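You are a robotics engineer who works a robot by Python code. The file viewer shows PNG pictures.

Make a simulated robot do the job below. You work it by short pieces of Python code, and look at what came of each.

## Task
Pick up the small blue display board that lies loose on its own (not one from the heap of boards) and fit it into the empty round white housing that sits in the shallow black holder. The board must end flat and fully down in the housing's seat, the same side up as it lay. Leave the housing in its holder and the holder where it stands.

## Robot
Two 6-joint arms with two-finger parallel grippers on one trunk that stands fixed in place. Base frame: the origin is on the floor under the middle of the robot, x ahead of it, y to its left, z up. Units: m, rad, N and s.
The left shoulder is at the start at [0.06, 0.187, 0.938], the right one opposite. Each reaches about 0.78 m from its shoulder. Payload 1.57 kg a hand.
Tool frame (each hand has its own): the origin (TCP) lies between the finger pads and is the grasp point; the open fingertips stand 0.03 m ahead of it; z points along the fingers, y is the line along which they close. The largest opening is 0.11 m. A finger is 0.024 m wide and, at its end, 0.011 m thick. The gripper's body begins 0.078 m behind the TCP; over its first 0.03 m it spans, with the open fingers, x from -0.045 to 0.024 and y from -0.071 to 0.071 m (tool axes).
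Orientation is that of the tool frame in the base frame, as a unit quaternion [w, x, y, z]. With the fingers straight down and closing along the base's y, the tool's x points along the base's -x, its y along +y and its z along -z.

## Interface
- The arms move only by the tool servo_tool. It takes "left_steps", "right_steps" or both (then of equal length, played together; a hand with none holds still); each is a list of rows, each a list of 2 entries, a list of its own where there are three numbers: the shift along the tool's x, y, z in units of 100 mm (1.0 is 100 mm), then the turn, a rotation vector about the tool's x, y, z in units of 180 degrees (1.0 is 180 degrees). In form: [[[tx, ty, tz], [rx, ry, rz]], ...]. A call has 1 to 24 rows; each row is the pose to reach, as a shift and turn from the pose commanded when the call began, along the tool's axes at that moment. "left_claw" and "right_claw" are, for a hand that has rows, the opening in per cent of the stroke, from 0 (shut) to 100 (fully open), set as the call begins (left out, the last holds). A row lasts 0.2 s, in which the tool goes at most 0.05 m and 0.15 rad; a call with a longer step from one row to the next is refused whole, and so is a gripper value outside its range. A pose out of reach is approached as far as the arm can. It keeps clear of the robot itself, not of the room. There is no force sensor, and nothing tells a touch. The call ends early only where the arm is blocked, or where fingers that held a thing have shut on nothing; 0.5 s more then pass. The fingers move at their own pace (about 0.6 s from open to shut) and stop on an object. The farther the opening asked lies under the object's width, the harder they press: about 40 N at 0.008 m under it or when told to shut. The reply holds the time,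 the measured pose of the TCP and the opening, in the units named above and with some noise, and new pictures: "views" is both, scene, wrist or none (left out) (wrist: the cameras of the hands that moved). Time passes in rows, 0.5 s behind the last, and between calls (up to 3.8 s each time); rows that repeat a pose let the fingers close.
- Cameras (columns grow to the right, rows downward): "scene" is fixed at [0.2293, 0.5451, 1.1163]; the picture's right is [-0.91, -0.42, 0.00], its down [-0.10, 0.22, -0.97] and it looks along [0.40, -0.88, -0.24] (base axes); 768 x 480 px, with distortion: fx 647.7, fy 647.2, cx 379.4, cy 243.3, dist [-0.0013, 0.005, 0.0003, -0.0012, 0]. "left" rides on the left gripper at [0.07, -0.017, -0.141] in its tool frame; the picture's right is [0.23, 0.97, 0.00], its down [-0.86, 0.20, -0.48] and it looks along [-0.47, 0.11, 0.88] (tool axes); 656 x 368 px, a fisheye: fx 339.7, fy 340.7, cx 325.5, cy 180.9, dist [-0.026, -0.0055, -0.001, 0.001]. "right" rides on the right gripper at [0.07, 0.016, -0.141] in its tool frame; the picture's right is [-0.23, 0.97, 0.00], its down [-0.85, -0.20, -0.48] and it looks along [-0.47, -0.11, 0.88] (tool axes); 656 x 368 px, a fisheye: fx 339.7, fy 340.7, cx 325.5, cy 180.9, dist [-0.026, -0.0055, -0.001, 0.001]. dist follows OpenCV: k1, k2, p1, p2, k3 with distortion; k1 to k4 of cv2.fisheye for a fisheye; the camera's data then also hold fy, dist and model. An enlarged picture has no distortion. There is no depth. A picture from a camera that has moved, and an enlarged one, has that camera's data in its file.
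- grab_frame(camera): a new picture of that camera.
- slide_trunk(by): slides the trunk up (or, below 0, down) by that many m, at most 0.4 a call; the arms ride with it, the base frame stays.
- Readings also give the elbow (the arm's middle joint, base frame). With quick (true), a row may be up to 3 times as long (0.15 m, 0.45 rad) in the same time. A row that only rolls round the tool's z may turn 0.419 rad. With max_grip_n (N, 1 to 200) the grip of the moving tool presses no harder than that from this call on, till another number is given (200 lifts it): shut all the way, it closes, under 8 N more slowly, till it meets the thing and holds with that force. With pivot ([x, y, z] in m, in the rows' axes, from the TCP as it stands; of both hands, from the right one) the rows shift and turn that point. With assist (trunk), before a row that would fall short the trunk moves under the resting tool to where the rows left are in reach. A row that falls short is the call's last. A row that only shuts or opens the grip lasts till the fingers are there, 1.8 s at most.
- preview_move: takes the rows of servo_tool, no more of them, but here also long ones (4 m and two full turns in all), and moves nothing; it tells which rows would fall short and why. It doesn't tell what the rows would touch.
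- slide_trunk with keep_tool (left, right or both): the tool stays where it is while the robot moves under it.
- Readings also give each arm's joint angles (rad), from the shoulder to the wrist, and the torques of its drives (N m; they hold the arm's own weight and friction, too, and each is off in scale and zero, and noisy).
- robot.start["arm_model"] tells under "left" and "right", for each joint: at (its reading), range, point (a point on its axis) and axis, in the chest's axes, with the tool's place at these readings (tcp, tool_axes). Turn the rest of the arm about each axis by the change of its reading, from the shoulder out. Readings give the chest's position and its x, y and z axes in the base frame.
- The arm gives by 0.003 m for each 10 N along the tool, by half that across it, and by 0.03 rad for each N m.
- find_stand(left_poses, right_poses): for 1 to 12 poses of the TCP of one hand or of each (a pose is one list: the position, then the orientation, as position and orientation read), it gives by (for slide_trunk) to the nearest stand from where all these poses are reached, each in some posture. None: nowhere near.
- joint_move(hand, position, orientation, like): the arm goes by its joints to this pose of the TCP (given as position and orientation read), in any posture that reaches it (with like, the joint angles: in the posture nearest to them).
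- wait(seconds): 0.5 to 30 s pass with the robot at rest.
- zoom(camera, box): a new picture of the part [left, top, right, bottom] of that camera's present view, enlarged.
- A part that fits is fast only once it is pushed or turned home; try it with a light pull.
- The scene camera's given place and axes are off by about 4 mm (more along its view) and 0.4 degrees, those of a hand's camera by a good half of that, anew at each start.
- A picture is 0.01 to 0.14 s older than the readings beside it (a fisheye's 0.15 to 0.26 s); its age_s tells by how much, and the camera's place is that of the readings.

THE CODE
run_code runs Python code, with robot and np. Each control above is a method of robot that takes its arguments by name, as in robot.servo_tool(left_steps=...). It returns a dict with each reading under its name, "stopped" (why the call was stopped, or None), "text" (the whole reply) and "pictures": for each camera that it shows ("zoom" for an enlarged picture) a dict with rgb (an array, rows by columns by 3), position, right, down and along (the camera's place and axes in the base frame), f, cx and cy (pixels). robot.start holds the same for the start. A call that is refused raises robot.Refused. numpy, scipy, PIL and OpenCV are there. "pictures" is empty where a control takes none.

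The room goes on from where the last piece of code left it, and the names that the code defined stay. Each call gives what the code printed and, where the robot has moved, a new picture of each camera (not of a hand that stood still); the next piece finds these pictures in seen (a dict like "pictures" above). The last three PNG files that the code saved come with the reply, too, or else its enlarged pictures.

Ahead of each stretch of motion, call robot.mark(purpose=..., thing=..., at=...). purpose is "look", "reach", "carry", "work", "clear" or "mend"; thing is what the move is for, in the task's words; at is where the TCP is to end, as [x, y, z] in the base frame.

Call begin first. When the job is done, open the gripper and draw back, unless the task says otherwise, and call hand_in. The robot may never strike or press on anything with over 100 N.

Request:
begin()

```text
The code runs in /workdir/runs/start0.
time: 0.0
left_position: [0.3992, 0.0794, 1.0745]
left_orientation: [0.0, 0.001, 1.0, 0.0]
left_opening: 0.1097
left_joint angles: [-0.305, 0.37, 0.0, 0.812, 0.0, 1.96, 0.305]
left_joint torques: [0.19, -10.79, -0.58, -5.33, -0.12, 0.02, -0.02]
left_elbow: [0.1884, 0.1469, 1.1916]
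right_position: [0.4112, -0.199, 1.049]
right_orientation: [-0.001, 0.0, 1.0, 0.0]
right_opening: 0.1101
right_joint angles: [0.028, 0.286, 0.0, 1.054, 0.0, 1.801, -0.028]
right_joint torques: [0.56, -7.83, 0.15, -4.43, -0.02, -0.03, 0.1]
right_elbow: [0.171, -0.1904, 1.2059]
trunk travel left (down, up): [-0.466, 0.524]
chest position: [0.0007, 0.0004, 0.9381]
chest axes: [[1.0, -0.0002, -0.0011], [0.0002, 1.0, 0.0003], [0.0011, -0.0003, 1.0]]
at 0 s; pictures: scene, right, left
```

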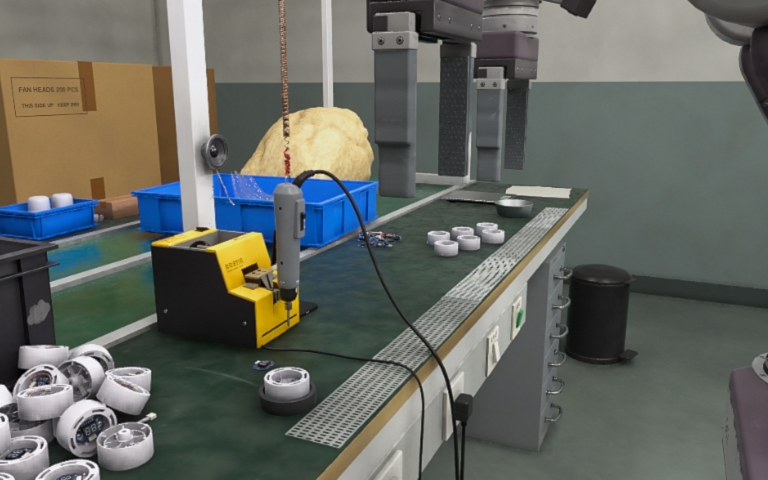

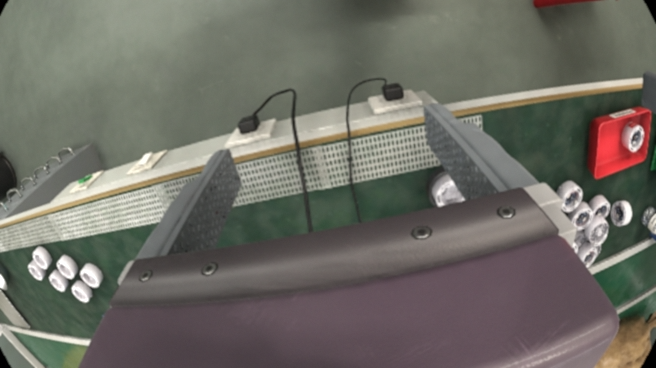

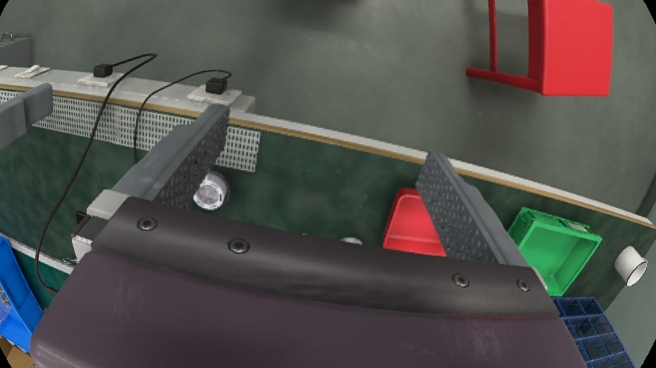

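```python
import json
s=robot.start
print(s.keys())
for k,v in s['pictures'].items():
    print(k,{a:b for a,b in v.items() if a!='rgb'})
print(s['arm_model'])
z=robot.zoom(camera='scene',box=[230,340,358,420])
print({a:b for a,b in z['pictures']['zoom'].items() if a!='rgb'}, z['pictures']['zoom']['rgb'].shape)
Z0=z['pictures']['zoom']
```

```text
dict_keys(['stopped', 'text', 'time', 'left_position', 'left_orientation', 'left_opening', 'left_joint angles', 'left_joint torques', 'left_elbow', 'right_position', 'right_orientation', 'right_opening', 'right_joint angles', 'right_joint torques', 'right_elbow', 'trunk travel left (down, up)', 'chest position', 'chest axes', 'pictures', 'arm_model'])
scene {'position': array([0.2293, 0.5451, 1.1163]), 'right': array([-0.9091, -0.4166,  0.    ]), 'down': array([-0.0987,  0.2154, -0.9715]), 'along': array([ 0.4047, -0.8832, -0.2369]), 'f': 647.7, 'cx': 379.4, 'cy': 243.3, 'fy': 647.2, 'dist': array([-0.0013,  0.005 ,  0.0003, -0.0012,  0.    ]), 'model': 'radial', 'age_s': 0.024}
right {'position': array([ 0.3405, -0.1812,  1.191 ]), 'right': array([0.2269, 0.9739, 0.001 ]), 'down': array([ 0.8545, -0.1995,  0.4795]), 'along': array([ 0.4672, -0.1079, -0.8776]), 'f': 339.7, 'cx': 325.5, 'cy': 180.9, 'fy': 340.7, 'dist': array([-0.026 , -0.0055, -0.001 ,  0.001 ]), 'model': 'fisheye', 'age_s': 0.227}
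left {'position': array([0.3276, 0.0624, 1.2163]), 'right': array([-2.245e-01,  9.745e-01,  6.000e-04]), 'down': array([0.8556, 0.1969, 0.4787]), 'along': array([ 0.4664,  0.108 , -0.8779]), 'f': 339.7, 'cx': 325.5, 'cy': 180.9, 'fy': 340.7, 'dist': array([-0.026 , -0.0055, -0.001 ,  0.001 ]), 'model': 'fisheye', 'age_s': 0.225}
{'left': {'at': [-0.30561, 0.37036, 0.0, 0.81175, 0.00035, 1.95913, 0.30508], 'range': [[-2.25147, 2.25147], [-0.31416, 2.70526], [0.0, 0.0], [0.03491, 2.56563], [-2.86234, 2.86234], [-0.95993, 2.00713], [-3.00197, 3.00197]], 'point': [[0.0591, 0.1876, -0.0997], [0.059, 0.1877, 0.0003], [0.0885, 0.1783, 0.0803], [0.187, 0.1473, 0.2547], [0.2458, 0.1287, 0.3162], [0.3966, 0.0811, 0.3811], [0.3966, 0.0811, 0.3111]], 'axis': [[-0.0011, 0.0003, 1.0], [0.301, 0.9536, 0.0], [0.0, 0.0, 0.0], [0.301, 0.9536, 0.0], [-0.8821, 0.2784, -0.3801], [0.3011, 0.9536, -0.0003], [-0.0013, 0.0007, 1.0]], 'slides': [False, False, False, False, False, False, False], 'tcp': [0.3969, 0.0809, 0.1381], 'tool_axes': [[-1.0, 0.0007, -0.0013], [0.0007, 1.0, -0.0007], [0.0013, -0.0007, -1.0]]}, 'right': {'at': [0.0274, 0.28606, 0.0, 1.05383, 0.0, 1.80188, -0.02705], 'range': [[-2.25147, 2.25147], [-0.31416, 2.70526], [0.0, 0.0], [0.03491, 2.56563], [-2.86234, 2.86234], [-0.95993, 2.00713], [-3.00197, 3.00197]], 'point': [[0.0591, -0.1871, -0.0995], [0.059, -0.1871, 0.0005], [0.0831, -0.1877, 0.0827], [0.1713, -0.1901, 0.2652], [0.2418, -0.192, 0.3162], [0.4081, -0.1965, 0.3555], [0.4081, -0.1966, 0.2855]], 'axis': [[0.0011, -0.0003, -1.0], [0.0273, 0.9996, -0.0003], [0.0, 0.0, 0.0], [0.0273, 0.9996, -0.0003], [0.9728, -0.0265, 0.23], [0.0274, 0.9996, -0.0003], [0.001, -0.0004, -1.0]], 'slides': [False, False, False, False, False, False, False], 'tcp': [0.4083, -0.1966, 0.1125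], 'tool_axes': [[-1.0, 0.0003, -0.001], [0.0003, 1.0, -0.0004], [0.001, -0.0004, -1.0]]}}
{'position': array([0.2293, 0.5451, 1.1163]), 'right': array([-0.9091, -0.4166,  0.    ]), 'down': array([-0.0987,  0.2154, -0.9715]), 'along': array([ 0.4047, -0.8832, -0.2369]), 'f': 3881.8, 'cx': 895.0, 'cy': -579.5, 'age_s': 0.024} (480, 768, 3)
at 0 s; pictures: 002_zoom.png
```

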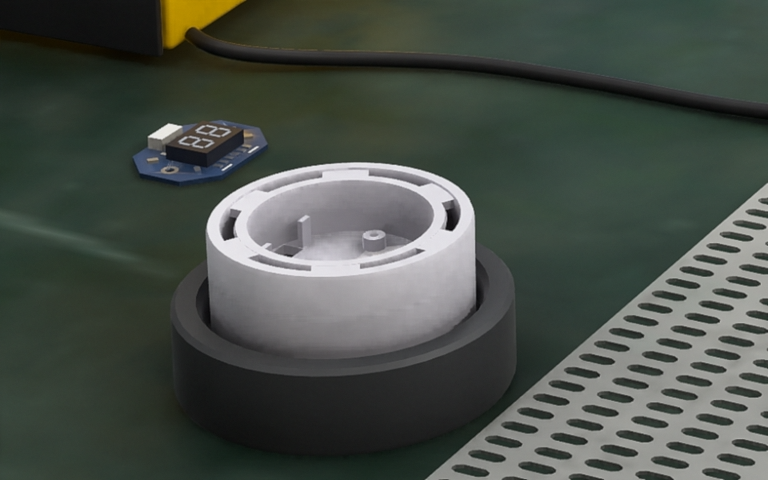

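```python
z1=robot.zoom(camera='scene',box=[240,350,288,380])
z2=robot.zoom(camera='scene',box=[256,360,320,400])
z3=robot.zoom(camera='left',box=[170,160,260,220])
```

```text
at 0 s; pictures: 003_zoom.png, 004_zoom.png, 005_zoom.png
```

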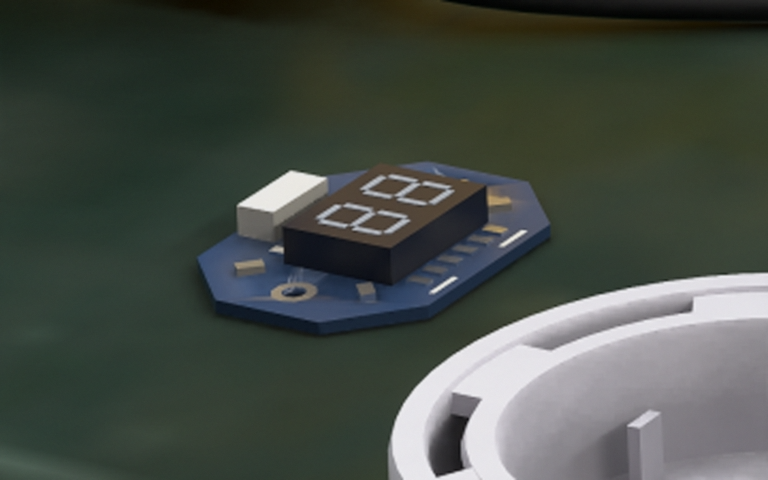

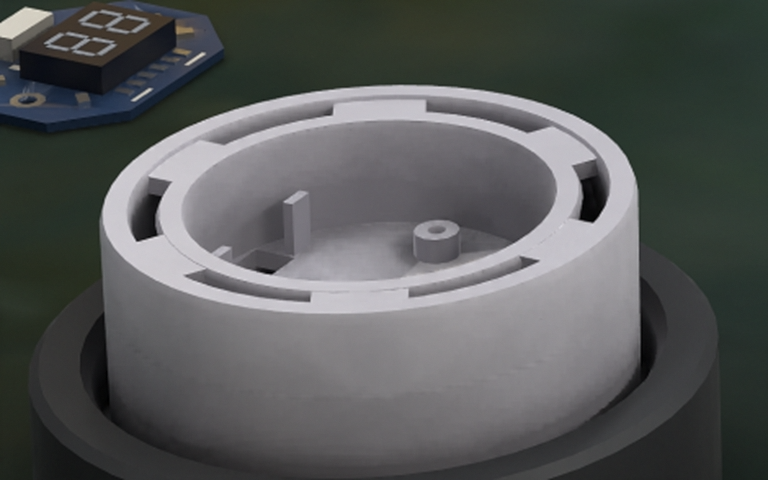

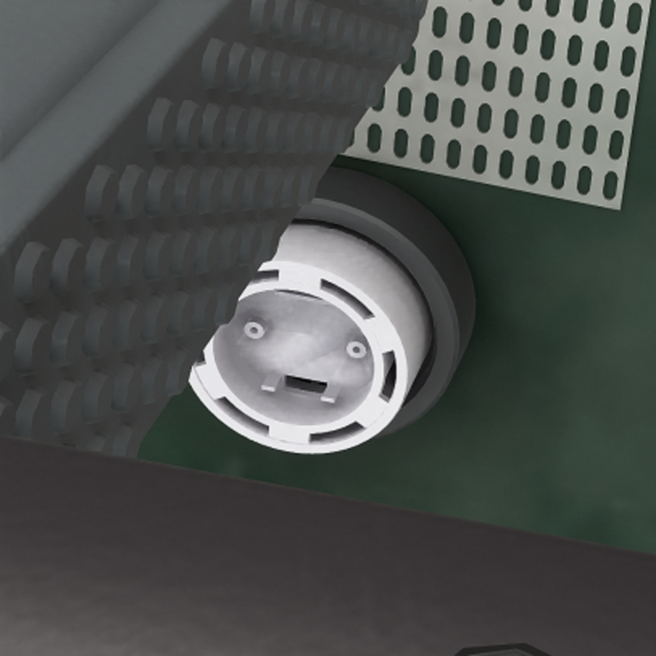

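```python
z4=robot.zoom(camera='scene',box=[0,340,192,480])
z5=robot.zoom(camera='scene',box=[40,390,168,470])
z6=robot.zoom(camera='scene',box=[140,160,500,400])
```

```text
at 0 s; pictures: 006_zoom.png, 007_zoom.png, 008_zoom.png
```

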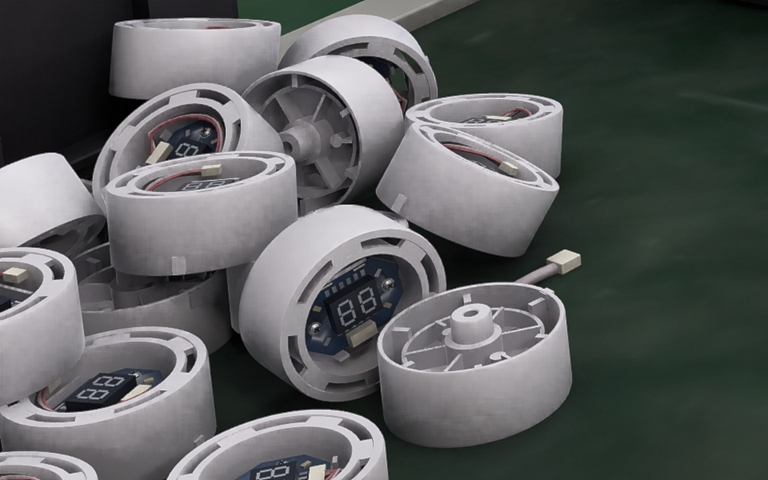

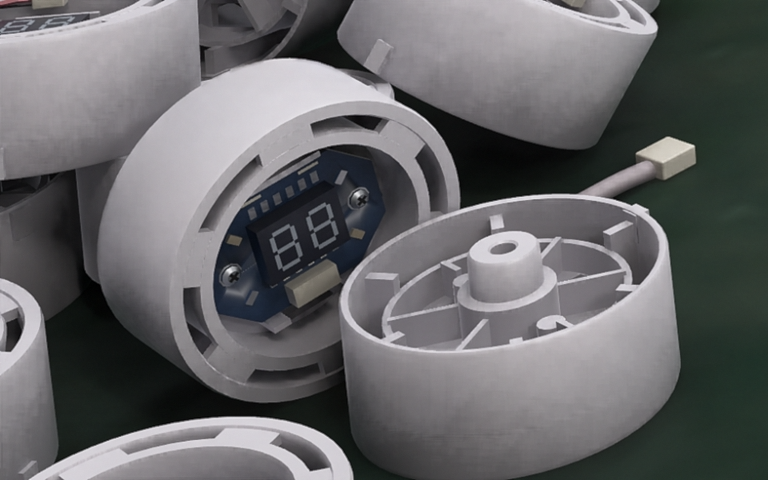

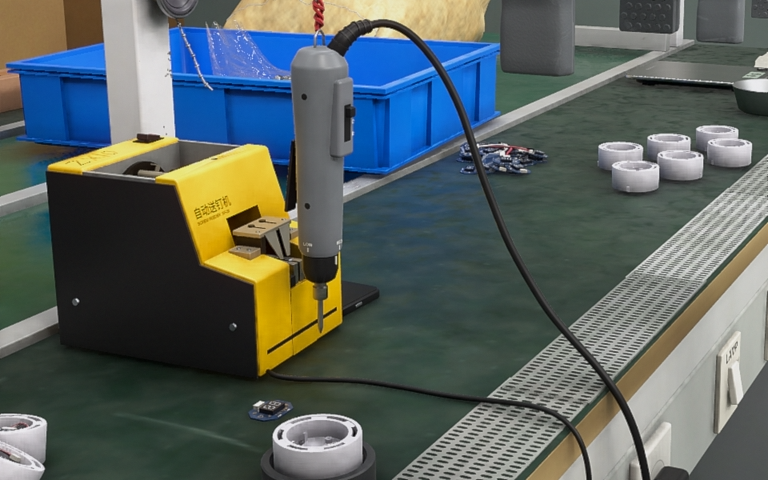

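```python
from PIL import Image
import cv2
def info(p): return {a:(np.round(b,4) if not isinstance(b,str) else b) for a,b in p.items() if a!='rgb'}
zl=robot.zoom(camera='left',box=[185,165,237,217])['pictures']['zoom']
zr=robot.zoom(camera='right',box=[420,160,480,220])['pictures']['zoom']
zs=robot.zoom(camera='scene',box=[240,350,336,420])['pictures']['zoom']
for p in (zl,zr,zs): print(info(p),p['rgb'].shape)
```

```text
{'position': array([0.3276, 0.0624, 1.2163]), 'right': array([-2.245e-01,  9.745e-01,  6.000e-04]), 'down': array([0.8556, 0.1969, 0.4787]), 'along': array([ 0.4664,  0.108 , -0.8779]), 'f': np.float64(2447.2), 'cx': np.float64(1197.0), 'cy': np.float64(250.2), 'age_s': np.float64(0.225)} (656, 656, 3)
{'position': array([ 0.3405, -0.1812,  1.191 ]), 'right': array([0.2269, 0.9739, 0.001 ]), 'down': array([ 0.8545, -0.1995,  0.4795]), 'along': array([ 0.4672, -0.1079, -0.8776]), 'f': np.float64(2447.2), 'cx': np.float64(-628.3), 'cy': np.float64(256.8), 'age_s': np.float64(0.227)} (656, 656, 3)
{'position': array([0.2293, 0.5451, 1.1163]), 'right': array([-0.9091, -0.4166,  0.    ]), 'down': array([-0.0987,  0.2154, -0.9715]), 'along': array([ 0.4047, -0.8832, -0.2369]), 'f': np.float64(4439.0), 'cx': np.float64(1009.5), 'cy': np.float64(-731.6), 'age_s': np.float64(0.024)} (480, 768, 3)
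at 0 s; pictures: 009_zoom.png, 010_zoom.png, 011_zoom.png
```

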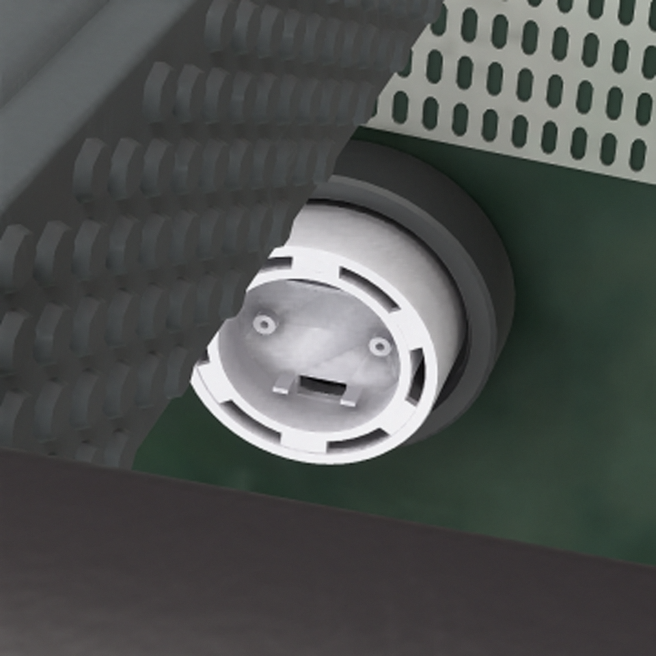

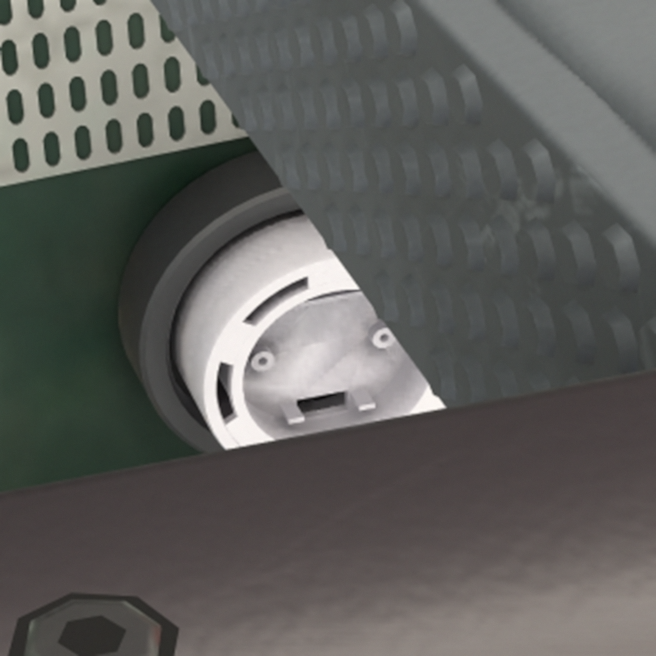

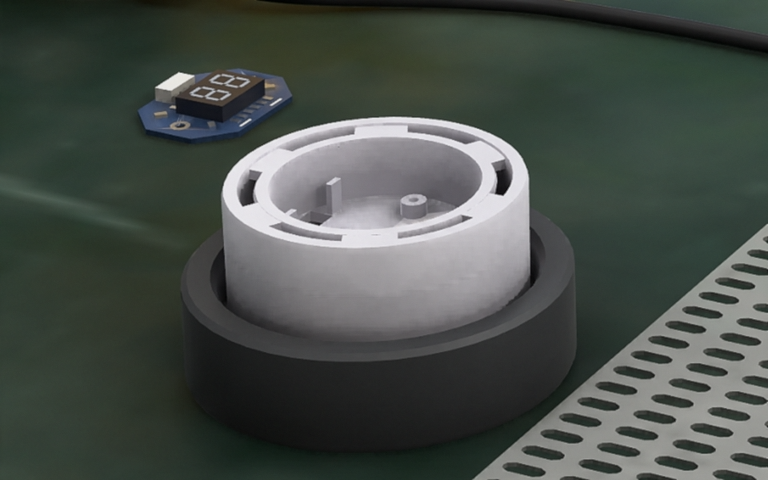

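```python
def ray(p,u,v):
    d=np.array(p['along'])+np.array(p['right'])*(u-p['cx'])/p['f']+np.array(p['down'])*(v-p['cy'])/p.get('fy',p['f'])
    return np.array(p['position']),d/np.linalg.norm(d)
def tri(*obs):
    A=np.zeros((3,3));b=np.zeros(3);rs=[]
    for p,u,v in obs:
        o,d=ray(p,u,v);M=np.eye(3)-np.outer(d,d);A+=M;b+=M@o;rs.append((o,M))
    X=np.linalg.solve(A,b)
    return X,[np.round(np.linalg.norm(M@(X-o))*1000,2) for o,M in rs]
def onz(p,u,v,z):
    o,d=ray(p,u,v);return o+d*(z-o[2])/d[2]
def proj(p,X):
    X=np.atleast_2d(X)-np.array(p['position'])
    zc=X@np.array(p['along'])
    return np.c_[p['cx']+p['f']*(X@np.array(p['right']))/zc,p['cy']+p.get('fy',p['f'])*(X@np.array(p['down']))/zc]
np.set_printoptions(precision=4,suppress=True)
print('post -y',tri((zl,264,324),(zr,262,361)))
print('post -y 3',tri((zl,264,324),(zr,262,361),(zs,414,199.5)))
print('post +y',tri((zl,380,346),(zr,383,338)))
print('rib -y',tri((zl,280,390),(zr,296,420)),tri((zl,280,390),(zr,296,420),(zs,334,180)))
print('rib +y',tri((zl,348,403),(zr,367,406)),tri((zl,348,403),(zr,367,406),(zs,290,212)))
```

```text
post -y (array([ 0.6197, -0.0675,  0.7812]), [np.float64(0.9), np.float64(0.9)])
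post -y 3 (array([ 0.6249, -0.0672,  0.773 ]), [np.float64(2.68), np.float64(2.26), np.float64(1.45)])
post +y (array([ 0.6203, -0.0441,  0.7804]), [np.float64(0.94), np.float64(0.94)])
rib -y (array([ 0.633 , -0.0626,  0.7843]), [np.float64(0.81), np.float64(0.81)]) (array([ 0.6383, -0.0623,  0.7762]), [np.float64(2.6), np.float64(2.22), np.float64(1.45)])
rib +y (array([ 0.6333, -0.0488,  0.7838]), [np.float64(0.74), np.float64(0.74)]) (array([ 0.6382, -0.0482,  0.7762]), [np.float64(2.43), np.float64(2.12), np.float64(1.39)])
at 0 s; pictures: none, as the robot has not moved
```

```python
f1=robot.zoom(camera='scene',box=[360,130,488,210])['pictures']['zoom']
f2=robot.zoom(camera='left',box=[170,85,270,185])['pictures']['zoom']
f3=robot.zoom(camera='left',box=[395,135,495,235])['pictures']['zoom']
```

```text
at 0 s; pictures: 012_zoom.png, 013_zoom.png, 014_zoom.png
```

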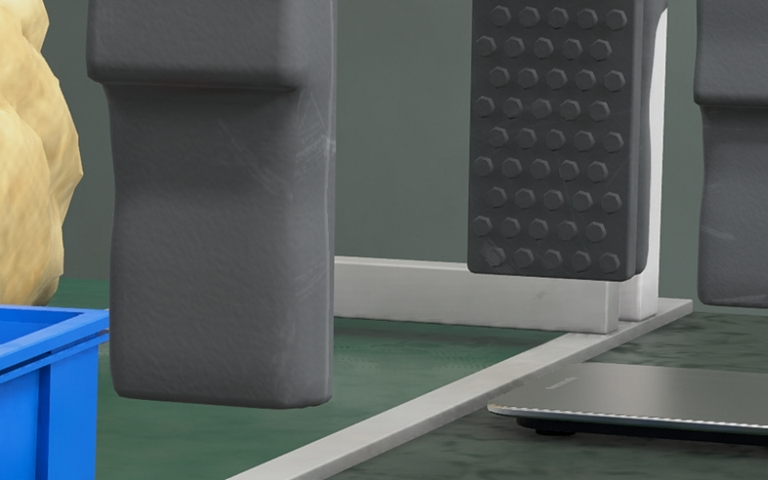

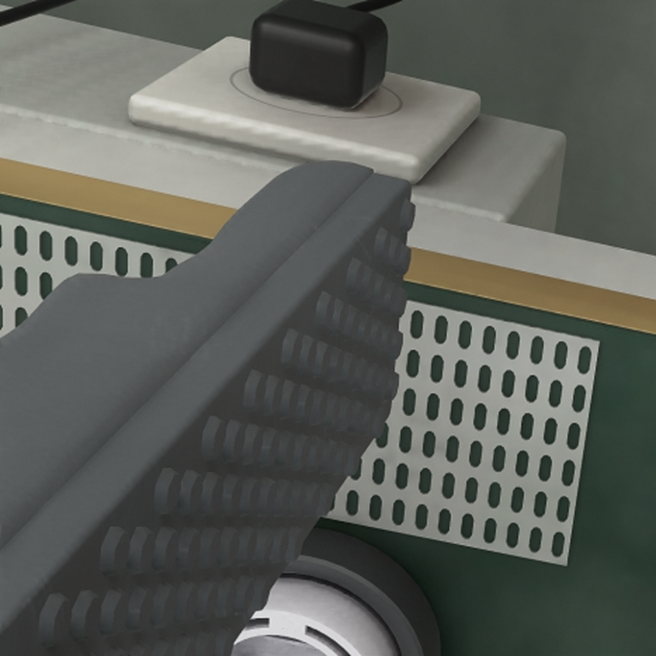

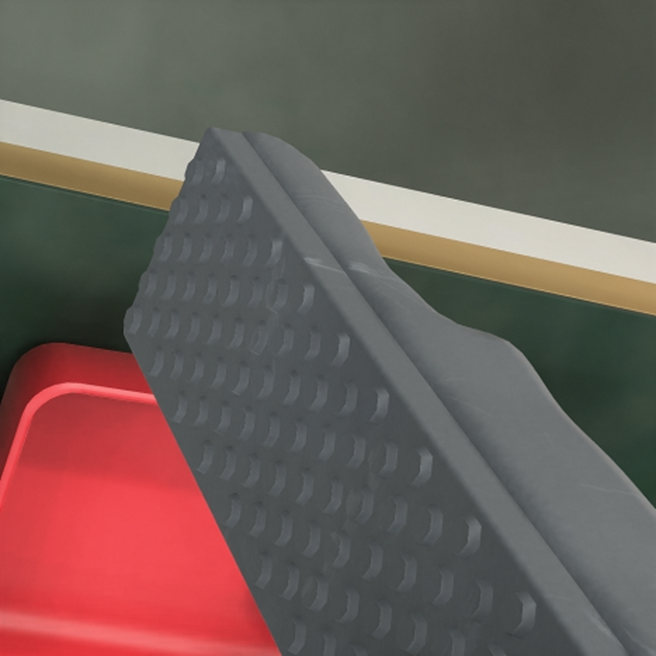

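```python
from PIL import ImageDraw
def crop(p,box,s,name,pts=None,grid=None,lines=None,gamma=1.0):
    l,t,r,b=box
    a=p['rgb']
    if gamma!=1: a=(255*(a/255.)**gamma).astype(np.uint8)
    im=Image.fromarray(a).crop(box).resize(((r-l)*s,(b-t)*s),Image.BICUBIC)
    d=ImageDraw.Draw(im)
    T=lambda u,v:((u-l+0.5)*s-0.5,(v-t+0.5)*s-0.5)
    if grid:
        for u in range((l//grid+1)*grid,r,grid):
            x=T(u,0)[0]; d.line([(x,0),(x,6)],fill=(255,255,0)); d.text((x+2,6),str(u),fill=(255,255,0))
        for v in range((t//grid+1)*grid,b,grid):
            y=T(0,v)[1]; d.line([(0,y),(6,y)],fill=(255,255,0)); d.text((8,y-4),str(v),fill=(255,255,0))
    if pts is not None:
        for u,v in pts:
            x,y=T(u,v); d.ellipse([x-1.2,y-1.2,x+1.2,y+1.2],fill=(255,0,0))
    if lines is not None:
        for L in lines:
            d.line([T(u,v) for u,v in L],fill=(255,60,0),width=1)
    im.save(name)
B1=z1['pictures']['zoom'];H1=z2['pictures']['zoom']
print(info(B1),info(H1))
# rough sizes
zt=0.773
for nm,pts,z in [('rim outer',[(101,216),(637,182),(400,85),(330,312)],0.786),('rim inner',[(181,208),(557,188),(390,120),(345,282)],0.786)]:
    P=np.array([onz(H1,u,v,z) for u,v in pts]);print(nm,P,np.linalg.norm(P[0]-P[1]),np.linalg.norm(P[2]-P[3]))
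crop(zl,(180,230,460,480),3,'a.png',grid=20)
crop(zr,(180,230,460,480),3,'b.png',grid=20)
```

```text
{'position': array([0.2293, 0.5451, 1.1163]), 'right': array([-0.9091, -0.4166,  0.    ]), 'down': array([-0.0987,  0.2154, -0.9715]), 'along': array([ 0.4047, -0.8832, -0.2369]), 'f': np.float64(10144.6), 'cx': np.float64(2189.3), 'cy': np.float64(-1666.7), 'age_s': np.float64(0.024)} {'position': array([0.2293, 0.5451, 1.1163]), 'right': array([-0.9091, -0.4166,  0.    ]), 'down': array([-0.0987,  0.2154, -0.9715]), 'along': array([ 0.4047, -0.8832, -0.2369]), 'f': np.float64(7763.7), 'cx': np.float64(1478.1), 'cy': np.float64(-1399.0), 'age_s': np.float64(0.024)}
rim outer [[ 0.6397 -0.0301  0.786 ]
 [ 0.5963 -0.0583  0.786 ]
 [ 0.6295 -0.0678  0.786 ]
 [ 0.6082 -0.0218  0.786 ]] 0.051707077984682014 0.050668731088355096
rim inner [[ 0.6336 -0.0348  0.786 ]
 [ 0.6028 -0.0539  0.786 ]
 [ 0.626  -0.0604  0.786 ]
 [ 0.6104 -0.0278  0.786 ]] 0.0362843014768484 0.03609471971666219
at 0 s; pictures: a.png, b.png
```

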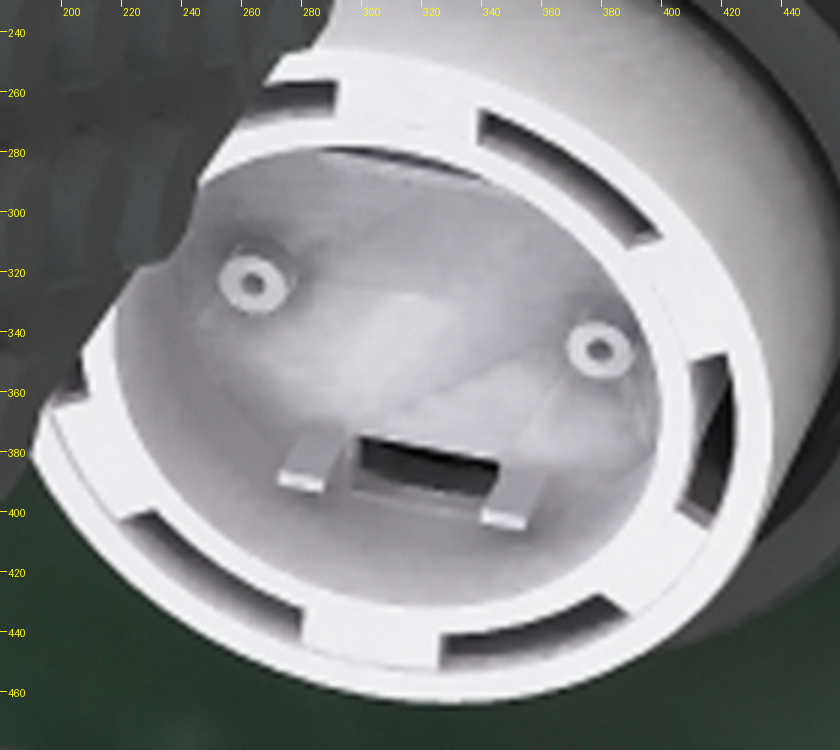

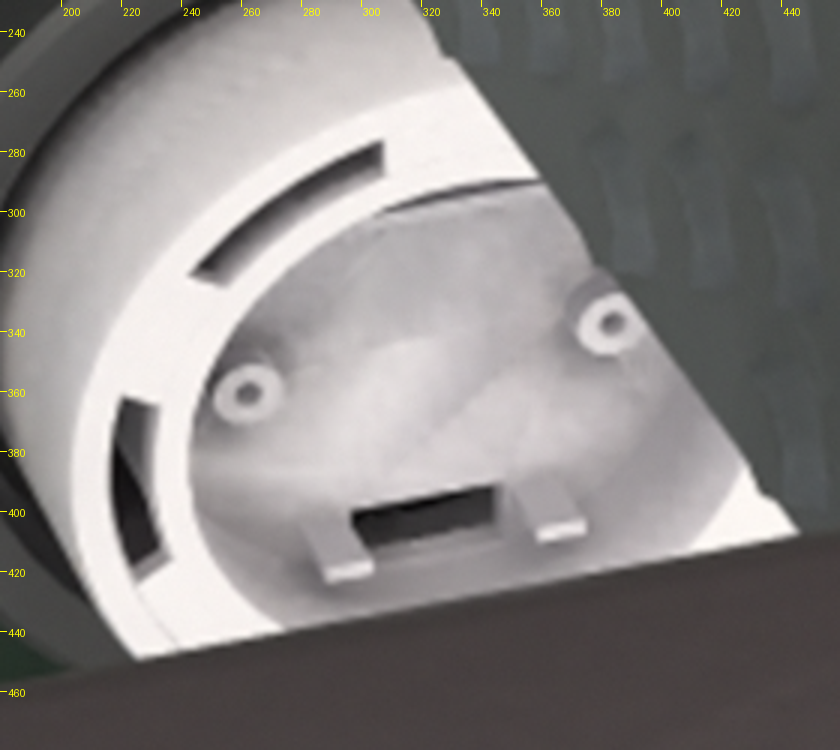

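```python
crop(H1,(90,70,370,330),4,'a.png',grid=20)
crop(H1,(370,70,650,330),4,'b.png',grid=20)
crop(B1,(180,140,570,350),3,'c.png',grid=20,gamma=0.7)
```

```text
at 0 s; pictures: a.png, b.png, c.png
```

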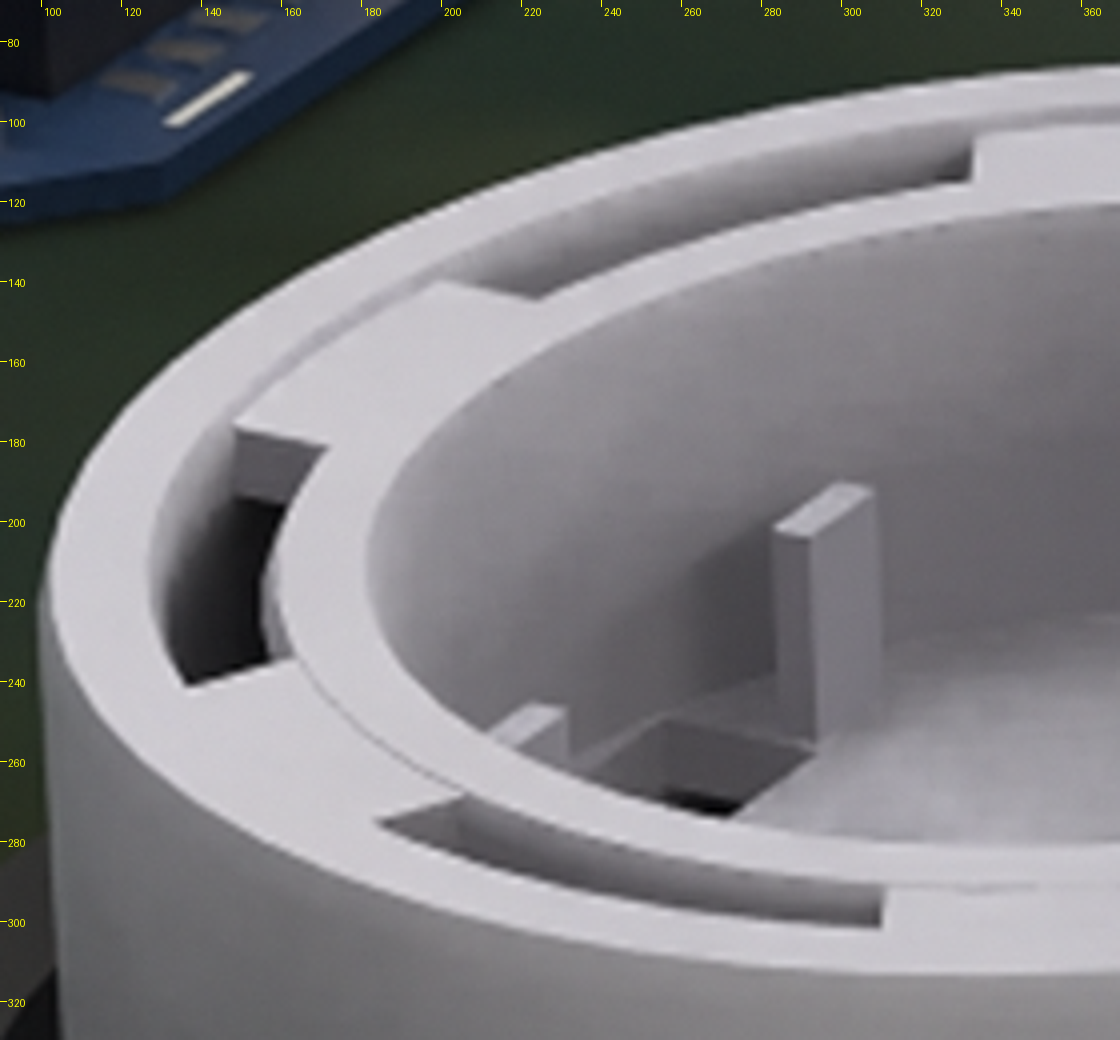

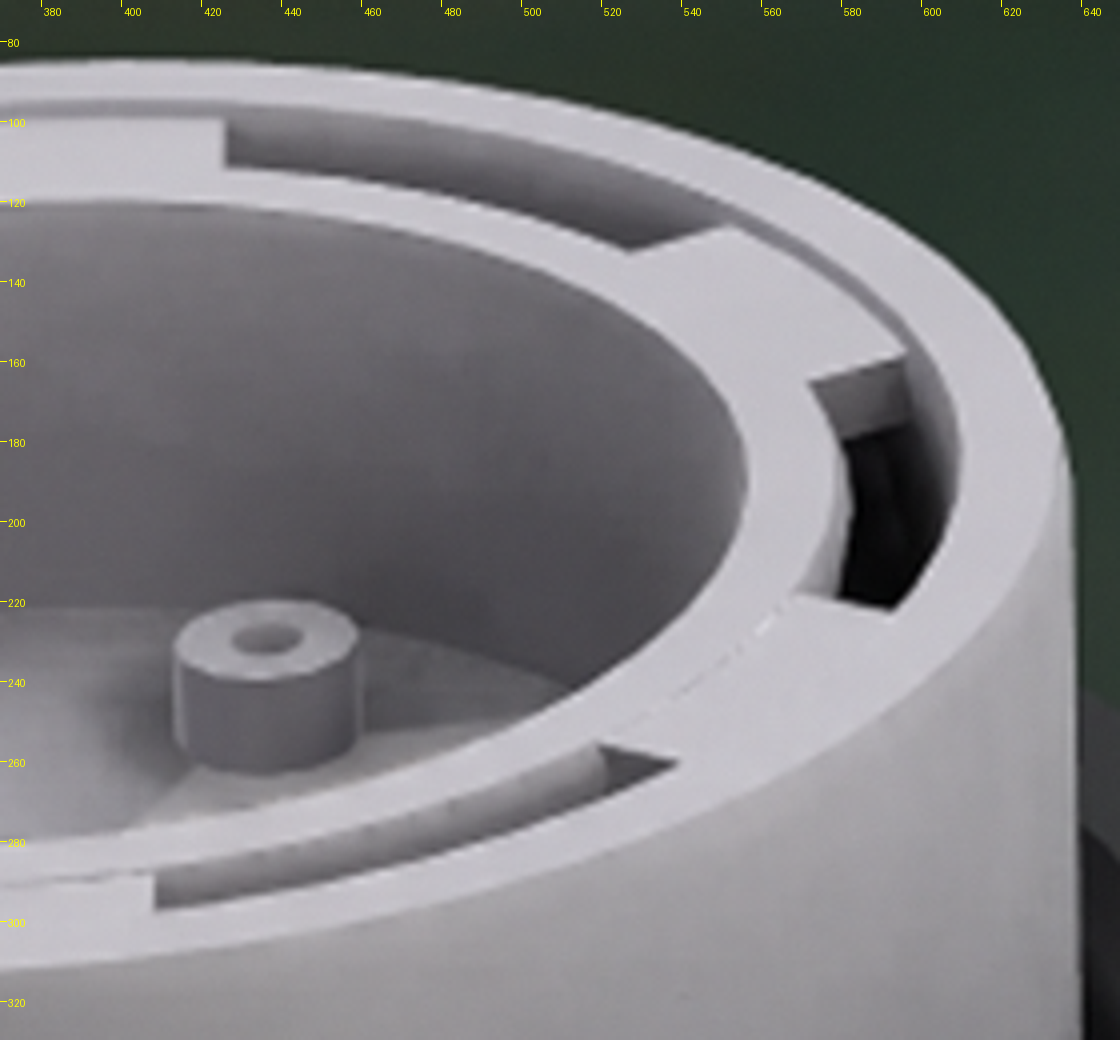

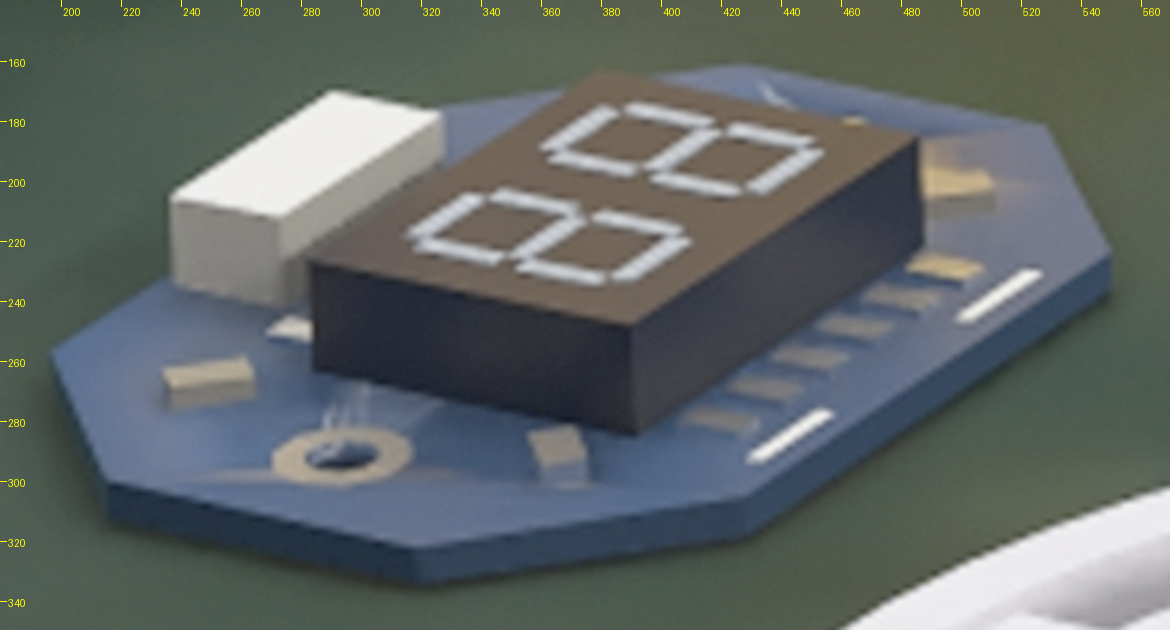

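```python
from scipy.optimize import least_squares
from scipy.spatial.transform import Rotation as Rot
def adj(p,d):
    R=Rot.from_rotvec(d[3:6]).as_matrix();q=dict(p)
    q['position']=np.array(p['position'])+d[:3]
    for k in('right','down','along'):q[k]=R@np.array(p[k])
    return q
def un(box,s,pts): return [((x+0.5)/s-0.5+box[0],(y+0.5)/s-0.5+box[1]) for x,y in pts]
bl=(180,230);ba=(90,70);bb=(370,70)
data={
 'S':dict(p=H1,out=un(ba,4,[(50,580),(400,228),(800,99),(960,975),(300,868),(600,946)])+un(bb,4,[(150,60),(600,116),(900,238),(400,932),(800,800)]),
    inn=un(ba,4,[(366,570),(500,372),(800,248),(1100,203),(480,728),(740,820),(1050,845)])+un(bb,4,[(400,224),(620,298),(748,475),(600,674),(300,795)]),
    pts={'pm':un(bb,4,[(267,639)])[0],'rm':un(ba,4,[(824,509)])[0]}),
 'L':dict(p=zl,out=un(bl,3,[(32,458),(150,595),(300,678),(450,703),(620,662),(720,572),(772,420),(700,220),(520,88),(360,51)]),
    inn=un(bl,3,[(117,330),(160,462),(280,570),(440,606),(600,540),(661,400),(600,255),(480,176),(330,147),(210,176)]),
    pts={'pm':un(bl,3,[(254,283)])[0],'pp':un(bl,3,[(600,349)])[0],'rm':un(bl,3,[(301,482)])[0],'rp':un(bl,3,[(504,520)])[0]}),
 'R':dict(p=zr,out=un(bl,3,[(71,470),(120,305),(250,175),(420,92),(125,635)]),
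    inn=un(bl,3,[(188,460),(232,335),(380,214),(530,180),(230,580),(280,626),(740,468),(700,540)]),
    pts={'pm':un(bl,3,[(248,394)])[0],'pp':un(bl,3,[(611,323)])[0],'rm':un(bl,3,[(349,571)])[0],'rp':un(bl,3,[(561,530)])[0]})}
names=['pm','pp','rm','rp']
def unpack(x):
    return dict(c=x[:2],zr=x[2],Ro=x[3],Ri=x[4],zi=x[5],P={n:x[6+3*i:9+3*i] for i,n in enumerate(names)},D={k:x[18+6*i:24+6*i] for i,k in enumerate('SLR')})
def res(x):
    m=unpack(x);r=[]
    for k,dd in data.items():
        p=adj(dd['p'],m['D'][k])
        for u,v in dd['out']: r.append((np.linalg.norm(onz(p,u,v,m['zr'])[:2]-m['c'])-m['Ro'])/0.00015)
        for u,v in dd['inn']: r.append((np.linalg.norm(onz(p,u,v,m['zi'])[:2]-m['c'])-m['Ri'])/0.00015)
        for n,uv in dd['pts'].items(): r+=list((proj(p,m['P'][n])[0]-uv)/0.5)
        s=(0.003,0.005) if k=='S' else (0.002,0.004)
        r+=list(m['D'][k][:3]/s[0])+list(m['D'][k][3:]/s[1])
    return np.array(r)
x0=np.r_[0.622,-0.055,0.783,0.026,0.018,0.783, .624,-.067,.773,.624,-.044,.773,.638,-.062,.776,.638,-.048,.776,np.zeros(18)]
sol=least_squares(res,x0,x_scale=1e-3);m=unpack(sol.x);print(m,sol.cost,np.round(sol.fun,1))
cov=np.linalg.inv(sol.jac.T@sol.jac);print(np.sqrt(np.diag(cov))[:9])
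DS=m['D']['S']
# holder bottom -> table z
Zs=adj(Z0,DS)
for zt in (0.745,0.75,0.755,0.76):
    print(zt,[np.round(np.linalg.norm(onz(Zs,u,v,zt)[:2]-m['c']),4) for u,v in [(340,455),(230,440),(450,431),(516,365),(176,395)]])
```

```text
{'c': array([ 0.6211, -0.0534]), 'zr': np.float64(0.7834078971050934), 'Ro': np.float64(0.026029102643104242), 'Ri': np.float64(0.018295739158616355), 'zi': np.float64(0.7832856299396711), 'P': {'pm': array([ 0.6211, -0.0652,  0.7748]), 'pp': array([ 0.6213, -0.0416,  0.7744]), 'rm': array([ 0.6345, -0.0603,  0.7777]), 'rp': array([ 0.6347, -0.0464,  0.7775])}, 'D': {'S': array([ 0.001 , -0.0014,  0.0004, -0.0042,  0.0058, -0.0001]), 'L': array([ 0.0019,  0.0003, -0.0005,  0.0051,  0.0053,  0.0023]), 'R': array([-0.0023,  0.0003,  0.0003, -0.0001,  0.0031,  0.0007])}} 65.38079508503178 [-0.1 -1.6  1.7 -3.3  1.6 -1.6  1.  -0.8 -1.7  1.9  4.   0.7  0.  -0.5
 -1.2  1.2  0.8  0.3  0.9  1.7 -0.6 -1.9 -1.5  0.4  0.4 -0.4 -0.3  0.3
 -0.5  0.1 -0.8  1.2 -0.   1.1 -0.1  1.6  1.8 -0.3 -3.  -0.7  2.2  0.
 -2.2 -0.5 -1.7  0.6  0.3 -2.5  0.7  2.8 -0.5 -0.6  1.2 -0.6  1.  -0.
  0.  -0.1 -0.7  0.1 -0.5  1.   0.2 -0.2  1.3  1.3  0.6 -0.4  1.5 -0.8
  0.1 -2.   0.7  0.  -0.6 -0.2 -0.3  0.4 -1.3  1.5  0.5 -0.  -0.  -0.
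 -0.1 -0.3  0.1  0.5 -1.2  0.2  0.1 -0.   0.8  0.2]
[0.0025 0.0018 0.0028 0.0002 0.0001 0.0028 0.0025 0.0019 0.0028]
0.745 [np.float64(0.0237), np.float64(0.027), np.float64(0.0261), np.float64(0.0353), np.float64(0.0339)]
0.75 [np.float64(0.0329), np.float64(0.0329), np.float64(0.0328), np.float64(0.0337), np.float64(0.0334)]
0.755 [np.float64(0.0422), np.float64(0.0401), np.float64(0.0406), np.float64(0.035), np.float64(0.0356)]
0.76 [np.float64(0.0515), np.float64(0.0481), np.float64(0.049), np.float64(0.0387), np.float64(0.04)]
at 0 s; pictures: none, as the robot has not moved
```

```python
Bs=adj(B1,DS)
bc=(180,140)
top=un(bc,3,[(51,353),(107,482),(420,547),(748,495),(1111,252),(1046,124),(745,64)])
bot=un(bc,3,[(108,518),(421,586),(749,534),(1111,289)])
Pb=np.array([onz(Bs,u,v,0.75) for u,v in bot]);print(Pb)
for h in (0.001,0.0012):
    Pt=np.array([onz(Bs,u,v,0.75+h) for u,v in top]);print(h,Pt)
db=un(bc,3,[(314,369),(636,436),(924,244)])
dt=un(bc,3,[(309,260),(633,324),(919,136),(603,70)])
Db=np.array([onz(Bs,u,v,0.7511) for u,v in db]);print(Db)
for h in (0.004,0.0042):
    Dt=np.array([onz(Bs,u,v,0.75+h) for u,v in dt]);print(h,Dt,[np.linalg.norm(Dt[i]-Dt[i-1]) for i in range(4)],[np.degrees(np.arctan2(*(Dt[i]-Dt[i-1])[1::-1])) for i in range(4)],Dt.mean(0))
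ct=un(bc,3,[(171,197),(277,217),(442,113),(334,91)])
print('conn',np.array([onz(Bs,u,v,0.7537) for u,v in ct]),onz(Bs,*un(bc,3,[(174,286)])[0],0.7511))
print('hole',onz(Bs,*un(bc,3,[(342,456)])[0],0.7511))
q=robot.zoom(camera='left',box=[0,40,260,300])['pictures']['zoom']
q2=robot.zoom(camera='scene',box=[160,0,560,480])['pictures']['zoom']
```

```text
[[ 0.7116 -0.1116  0.75  ]
 [ 0.7011 -0.1117  0.75  ]
 [ 0.6947 -0.1185  0.75  ]
 [ 0.6947 -0.1368  0.75  ]]
0.001 [[ 0.7183 -0.1183  0.751 ]
 [ 0.7117 -0.1118  0.751 ]
 [ 0.7013 -0.112   0.751 ]
 [ 0.6949 -0.1189  0.751 ]
 [ 0.6949 -0.1371  0.751 ]
 [ 0.7016 -0.1438  0.751 ]
 [ 0.7119 -0.1436  0.751 ]]
0.0012 [[ 0.718  -0.1179  0.7512]
 [ 0.7115 -0.1114  0.7512]
 [ 0.701  -0.1117  0.7512]
 [ 0.6947 -0.1185  0.7512]
 [ 0.6946 -0.1367  0.7512]
 [ 0.7013 -0.1434  0.7512]
 [ 0.7116 -0.1432  0.7512]]
[[ 0.7107 -0.1204  0.7511]
 [ 0.6999 -0.1206  0.7511]
 [ 0.6999 -0.1351  0.7511]]
0.004 [[ 0.7114 -0.1213  0.754 ]
 [ 0.7006 -0.1216  0.754 ]
 [ 0.7005 -0.1359  0.754 ]
 [ 0.7114 -0.1359  0.754 ]] [np.float64(0.014603485906556387), np.float64(0.010804842843536602), np.float64(0.014322988393858678), np.float64(0.01083127660772874)] [np.float64(90.0178050250009), np.float64(-178.2579205757589), np.float64(-90.10714110553434), np.float64(0.2536437185179654)] [ 0.706  -0.1286  0.754 ]
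0.0042 [[ 0.7111 -0.1209  0.7542]
 [ 0.7003 -0.1212  0.7542]
 [ 0.7003 -0.1355  0.7542]
 [ 0.7111 -0.1355  0.7542]] [np.float64(0.014595434184407508), np.float64(0.010798885526701864), np.float64(0.014315091325745976), np.float64(0.010825304716474917)] [np.float64(90.017805025001), np.float64(-178.2579205757595), np.float64(-90.1071411055345), np.float64(0.2536437185181013)] [ 0.7057 -0.1283  0.7542]
conn [[ 0.7178 -0.1237  0.7537]
 [ 0.7143 -0.1239  0.7537]
 [ 0.7142 -0.1319  0.7537]
 [ 0.7179 -0.1318  0.7537]] [ 0.7176 -0.1234  0.7511]
hole [ 0.7066 -0.1159  0.7511]
at 0 s; pictures: 015_zoom.png, 016_zoom.png
```

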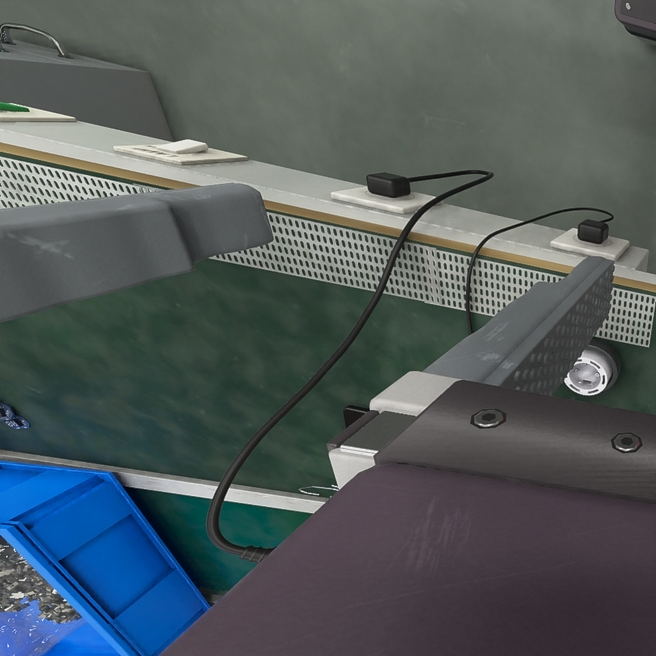

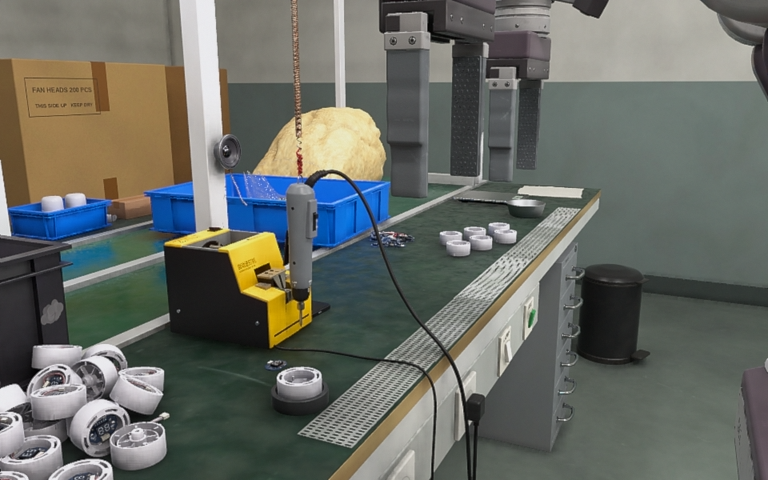

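```python
def q2R(q): return Rot.from_quat([q[1],q[2],q[3],q[0]]).as_matrix()
def R2q(R):
    q=Rot.from_matrix(R).as_quat();return [q[3],q[0],q[1],q[2]]
def intool(p,pos,R):
    q=dict(p);q['position']=R.T@(np.array(p['position'])-pos)
    for k in('right','down','along'):q[k]=R.T@np.array(p[k])
    return q
Rl=q2R(s['left_orientation']);pl=np.array(s['left_position'])
print(info(intool(f2,pl,Rl)))
def toolcam(p):
    q=intool(p,pl,Rl);q['position']=np.array([0.07,-0.017,-0.141]);return q
def onx(p,u,v,x):
    o,d=ray(p,u,v);return o+d*(x-o[0])/d[0]
for u,v in [(410,182),(375,171),(340,161),(310,163),(280,177),(240,212),(200,258),(160,277),(75,276),(30,320)]:
    print((u,v),onx(toolcam(f2),u,v,0.012)*1000)
for u,v in [(210,128),(243,132),(275,137),(310,160),(350,210),(390,270),(440,315),(510,342),(560,405)]:
    print((u,v),onx(toolcam(f3),u,v,0.012)*1000)
g1=robot.zoom(camera='left',box=[0,70,70,140])['pictures']['zoom']
g2=robot.zoom(camera='right',box=[410,90,470,150])['pictures']['zoom']
g3=robot.zoom(camera='right',box=[190,135,250,195])['pictures']['zoom']
```

```text
{'position': array([ 0.0716, -0.0171, -0.1418]), 'right': array([ 0.2264,  0.974 , -0.0006]), 'down': array([-0.8552,  0.1986, -0.4787]), 'along': array([-0.4662,  0.1089,  0.8779]), 'f': np.float64(1887.3), 'cx': np.float64(967.0), 'cy': np.float64(613.3), 'age_s': np.float64(0.225)}
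(410, 182) [ 12.     -55.4735  28.6603]
(375, 171) [ 12.     -58.8733  29.5381]
(340, 161) [ 12.     -62.2099  30.1455]
(310, 163) [ 12.     -64.2104  27.7992]
(280, 177) [ 12.     -65.1883  22.4307]
(240, 212) [ 12.     -65.1566  11.9602]
(200, 258) [ 12.     -64.3552   0.3834]
(160, 277) [ 12.     -65.4424  -4.9124]
(75, 276) [ 12.     -70.3866  -8.0287]
(30, 320) [ 12.     -69.7714 -17.0383]
(210, 128) [12.     56.9143 28.7274]
(243, 132) [12.     60.6567 29.702 ]
(275, 137) [12.     64.2244 30.3269]
(310, 160) [12.     66.3743 25.9017]
(350, 210) [12.     66.4152 14.8197]
(390, 270) [12.     65.5655  2.5995]
(440, 315) [12.     67.1323 -4.7348]
(510, 342) [12.     72.2852 -7.1847]
(560, 405) [ 12.      71.954  -17.0833]
at 0 s; pictures: 017_zoom.png, 018_zoom.png, 019_zoom.png
```

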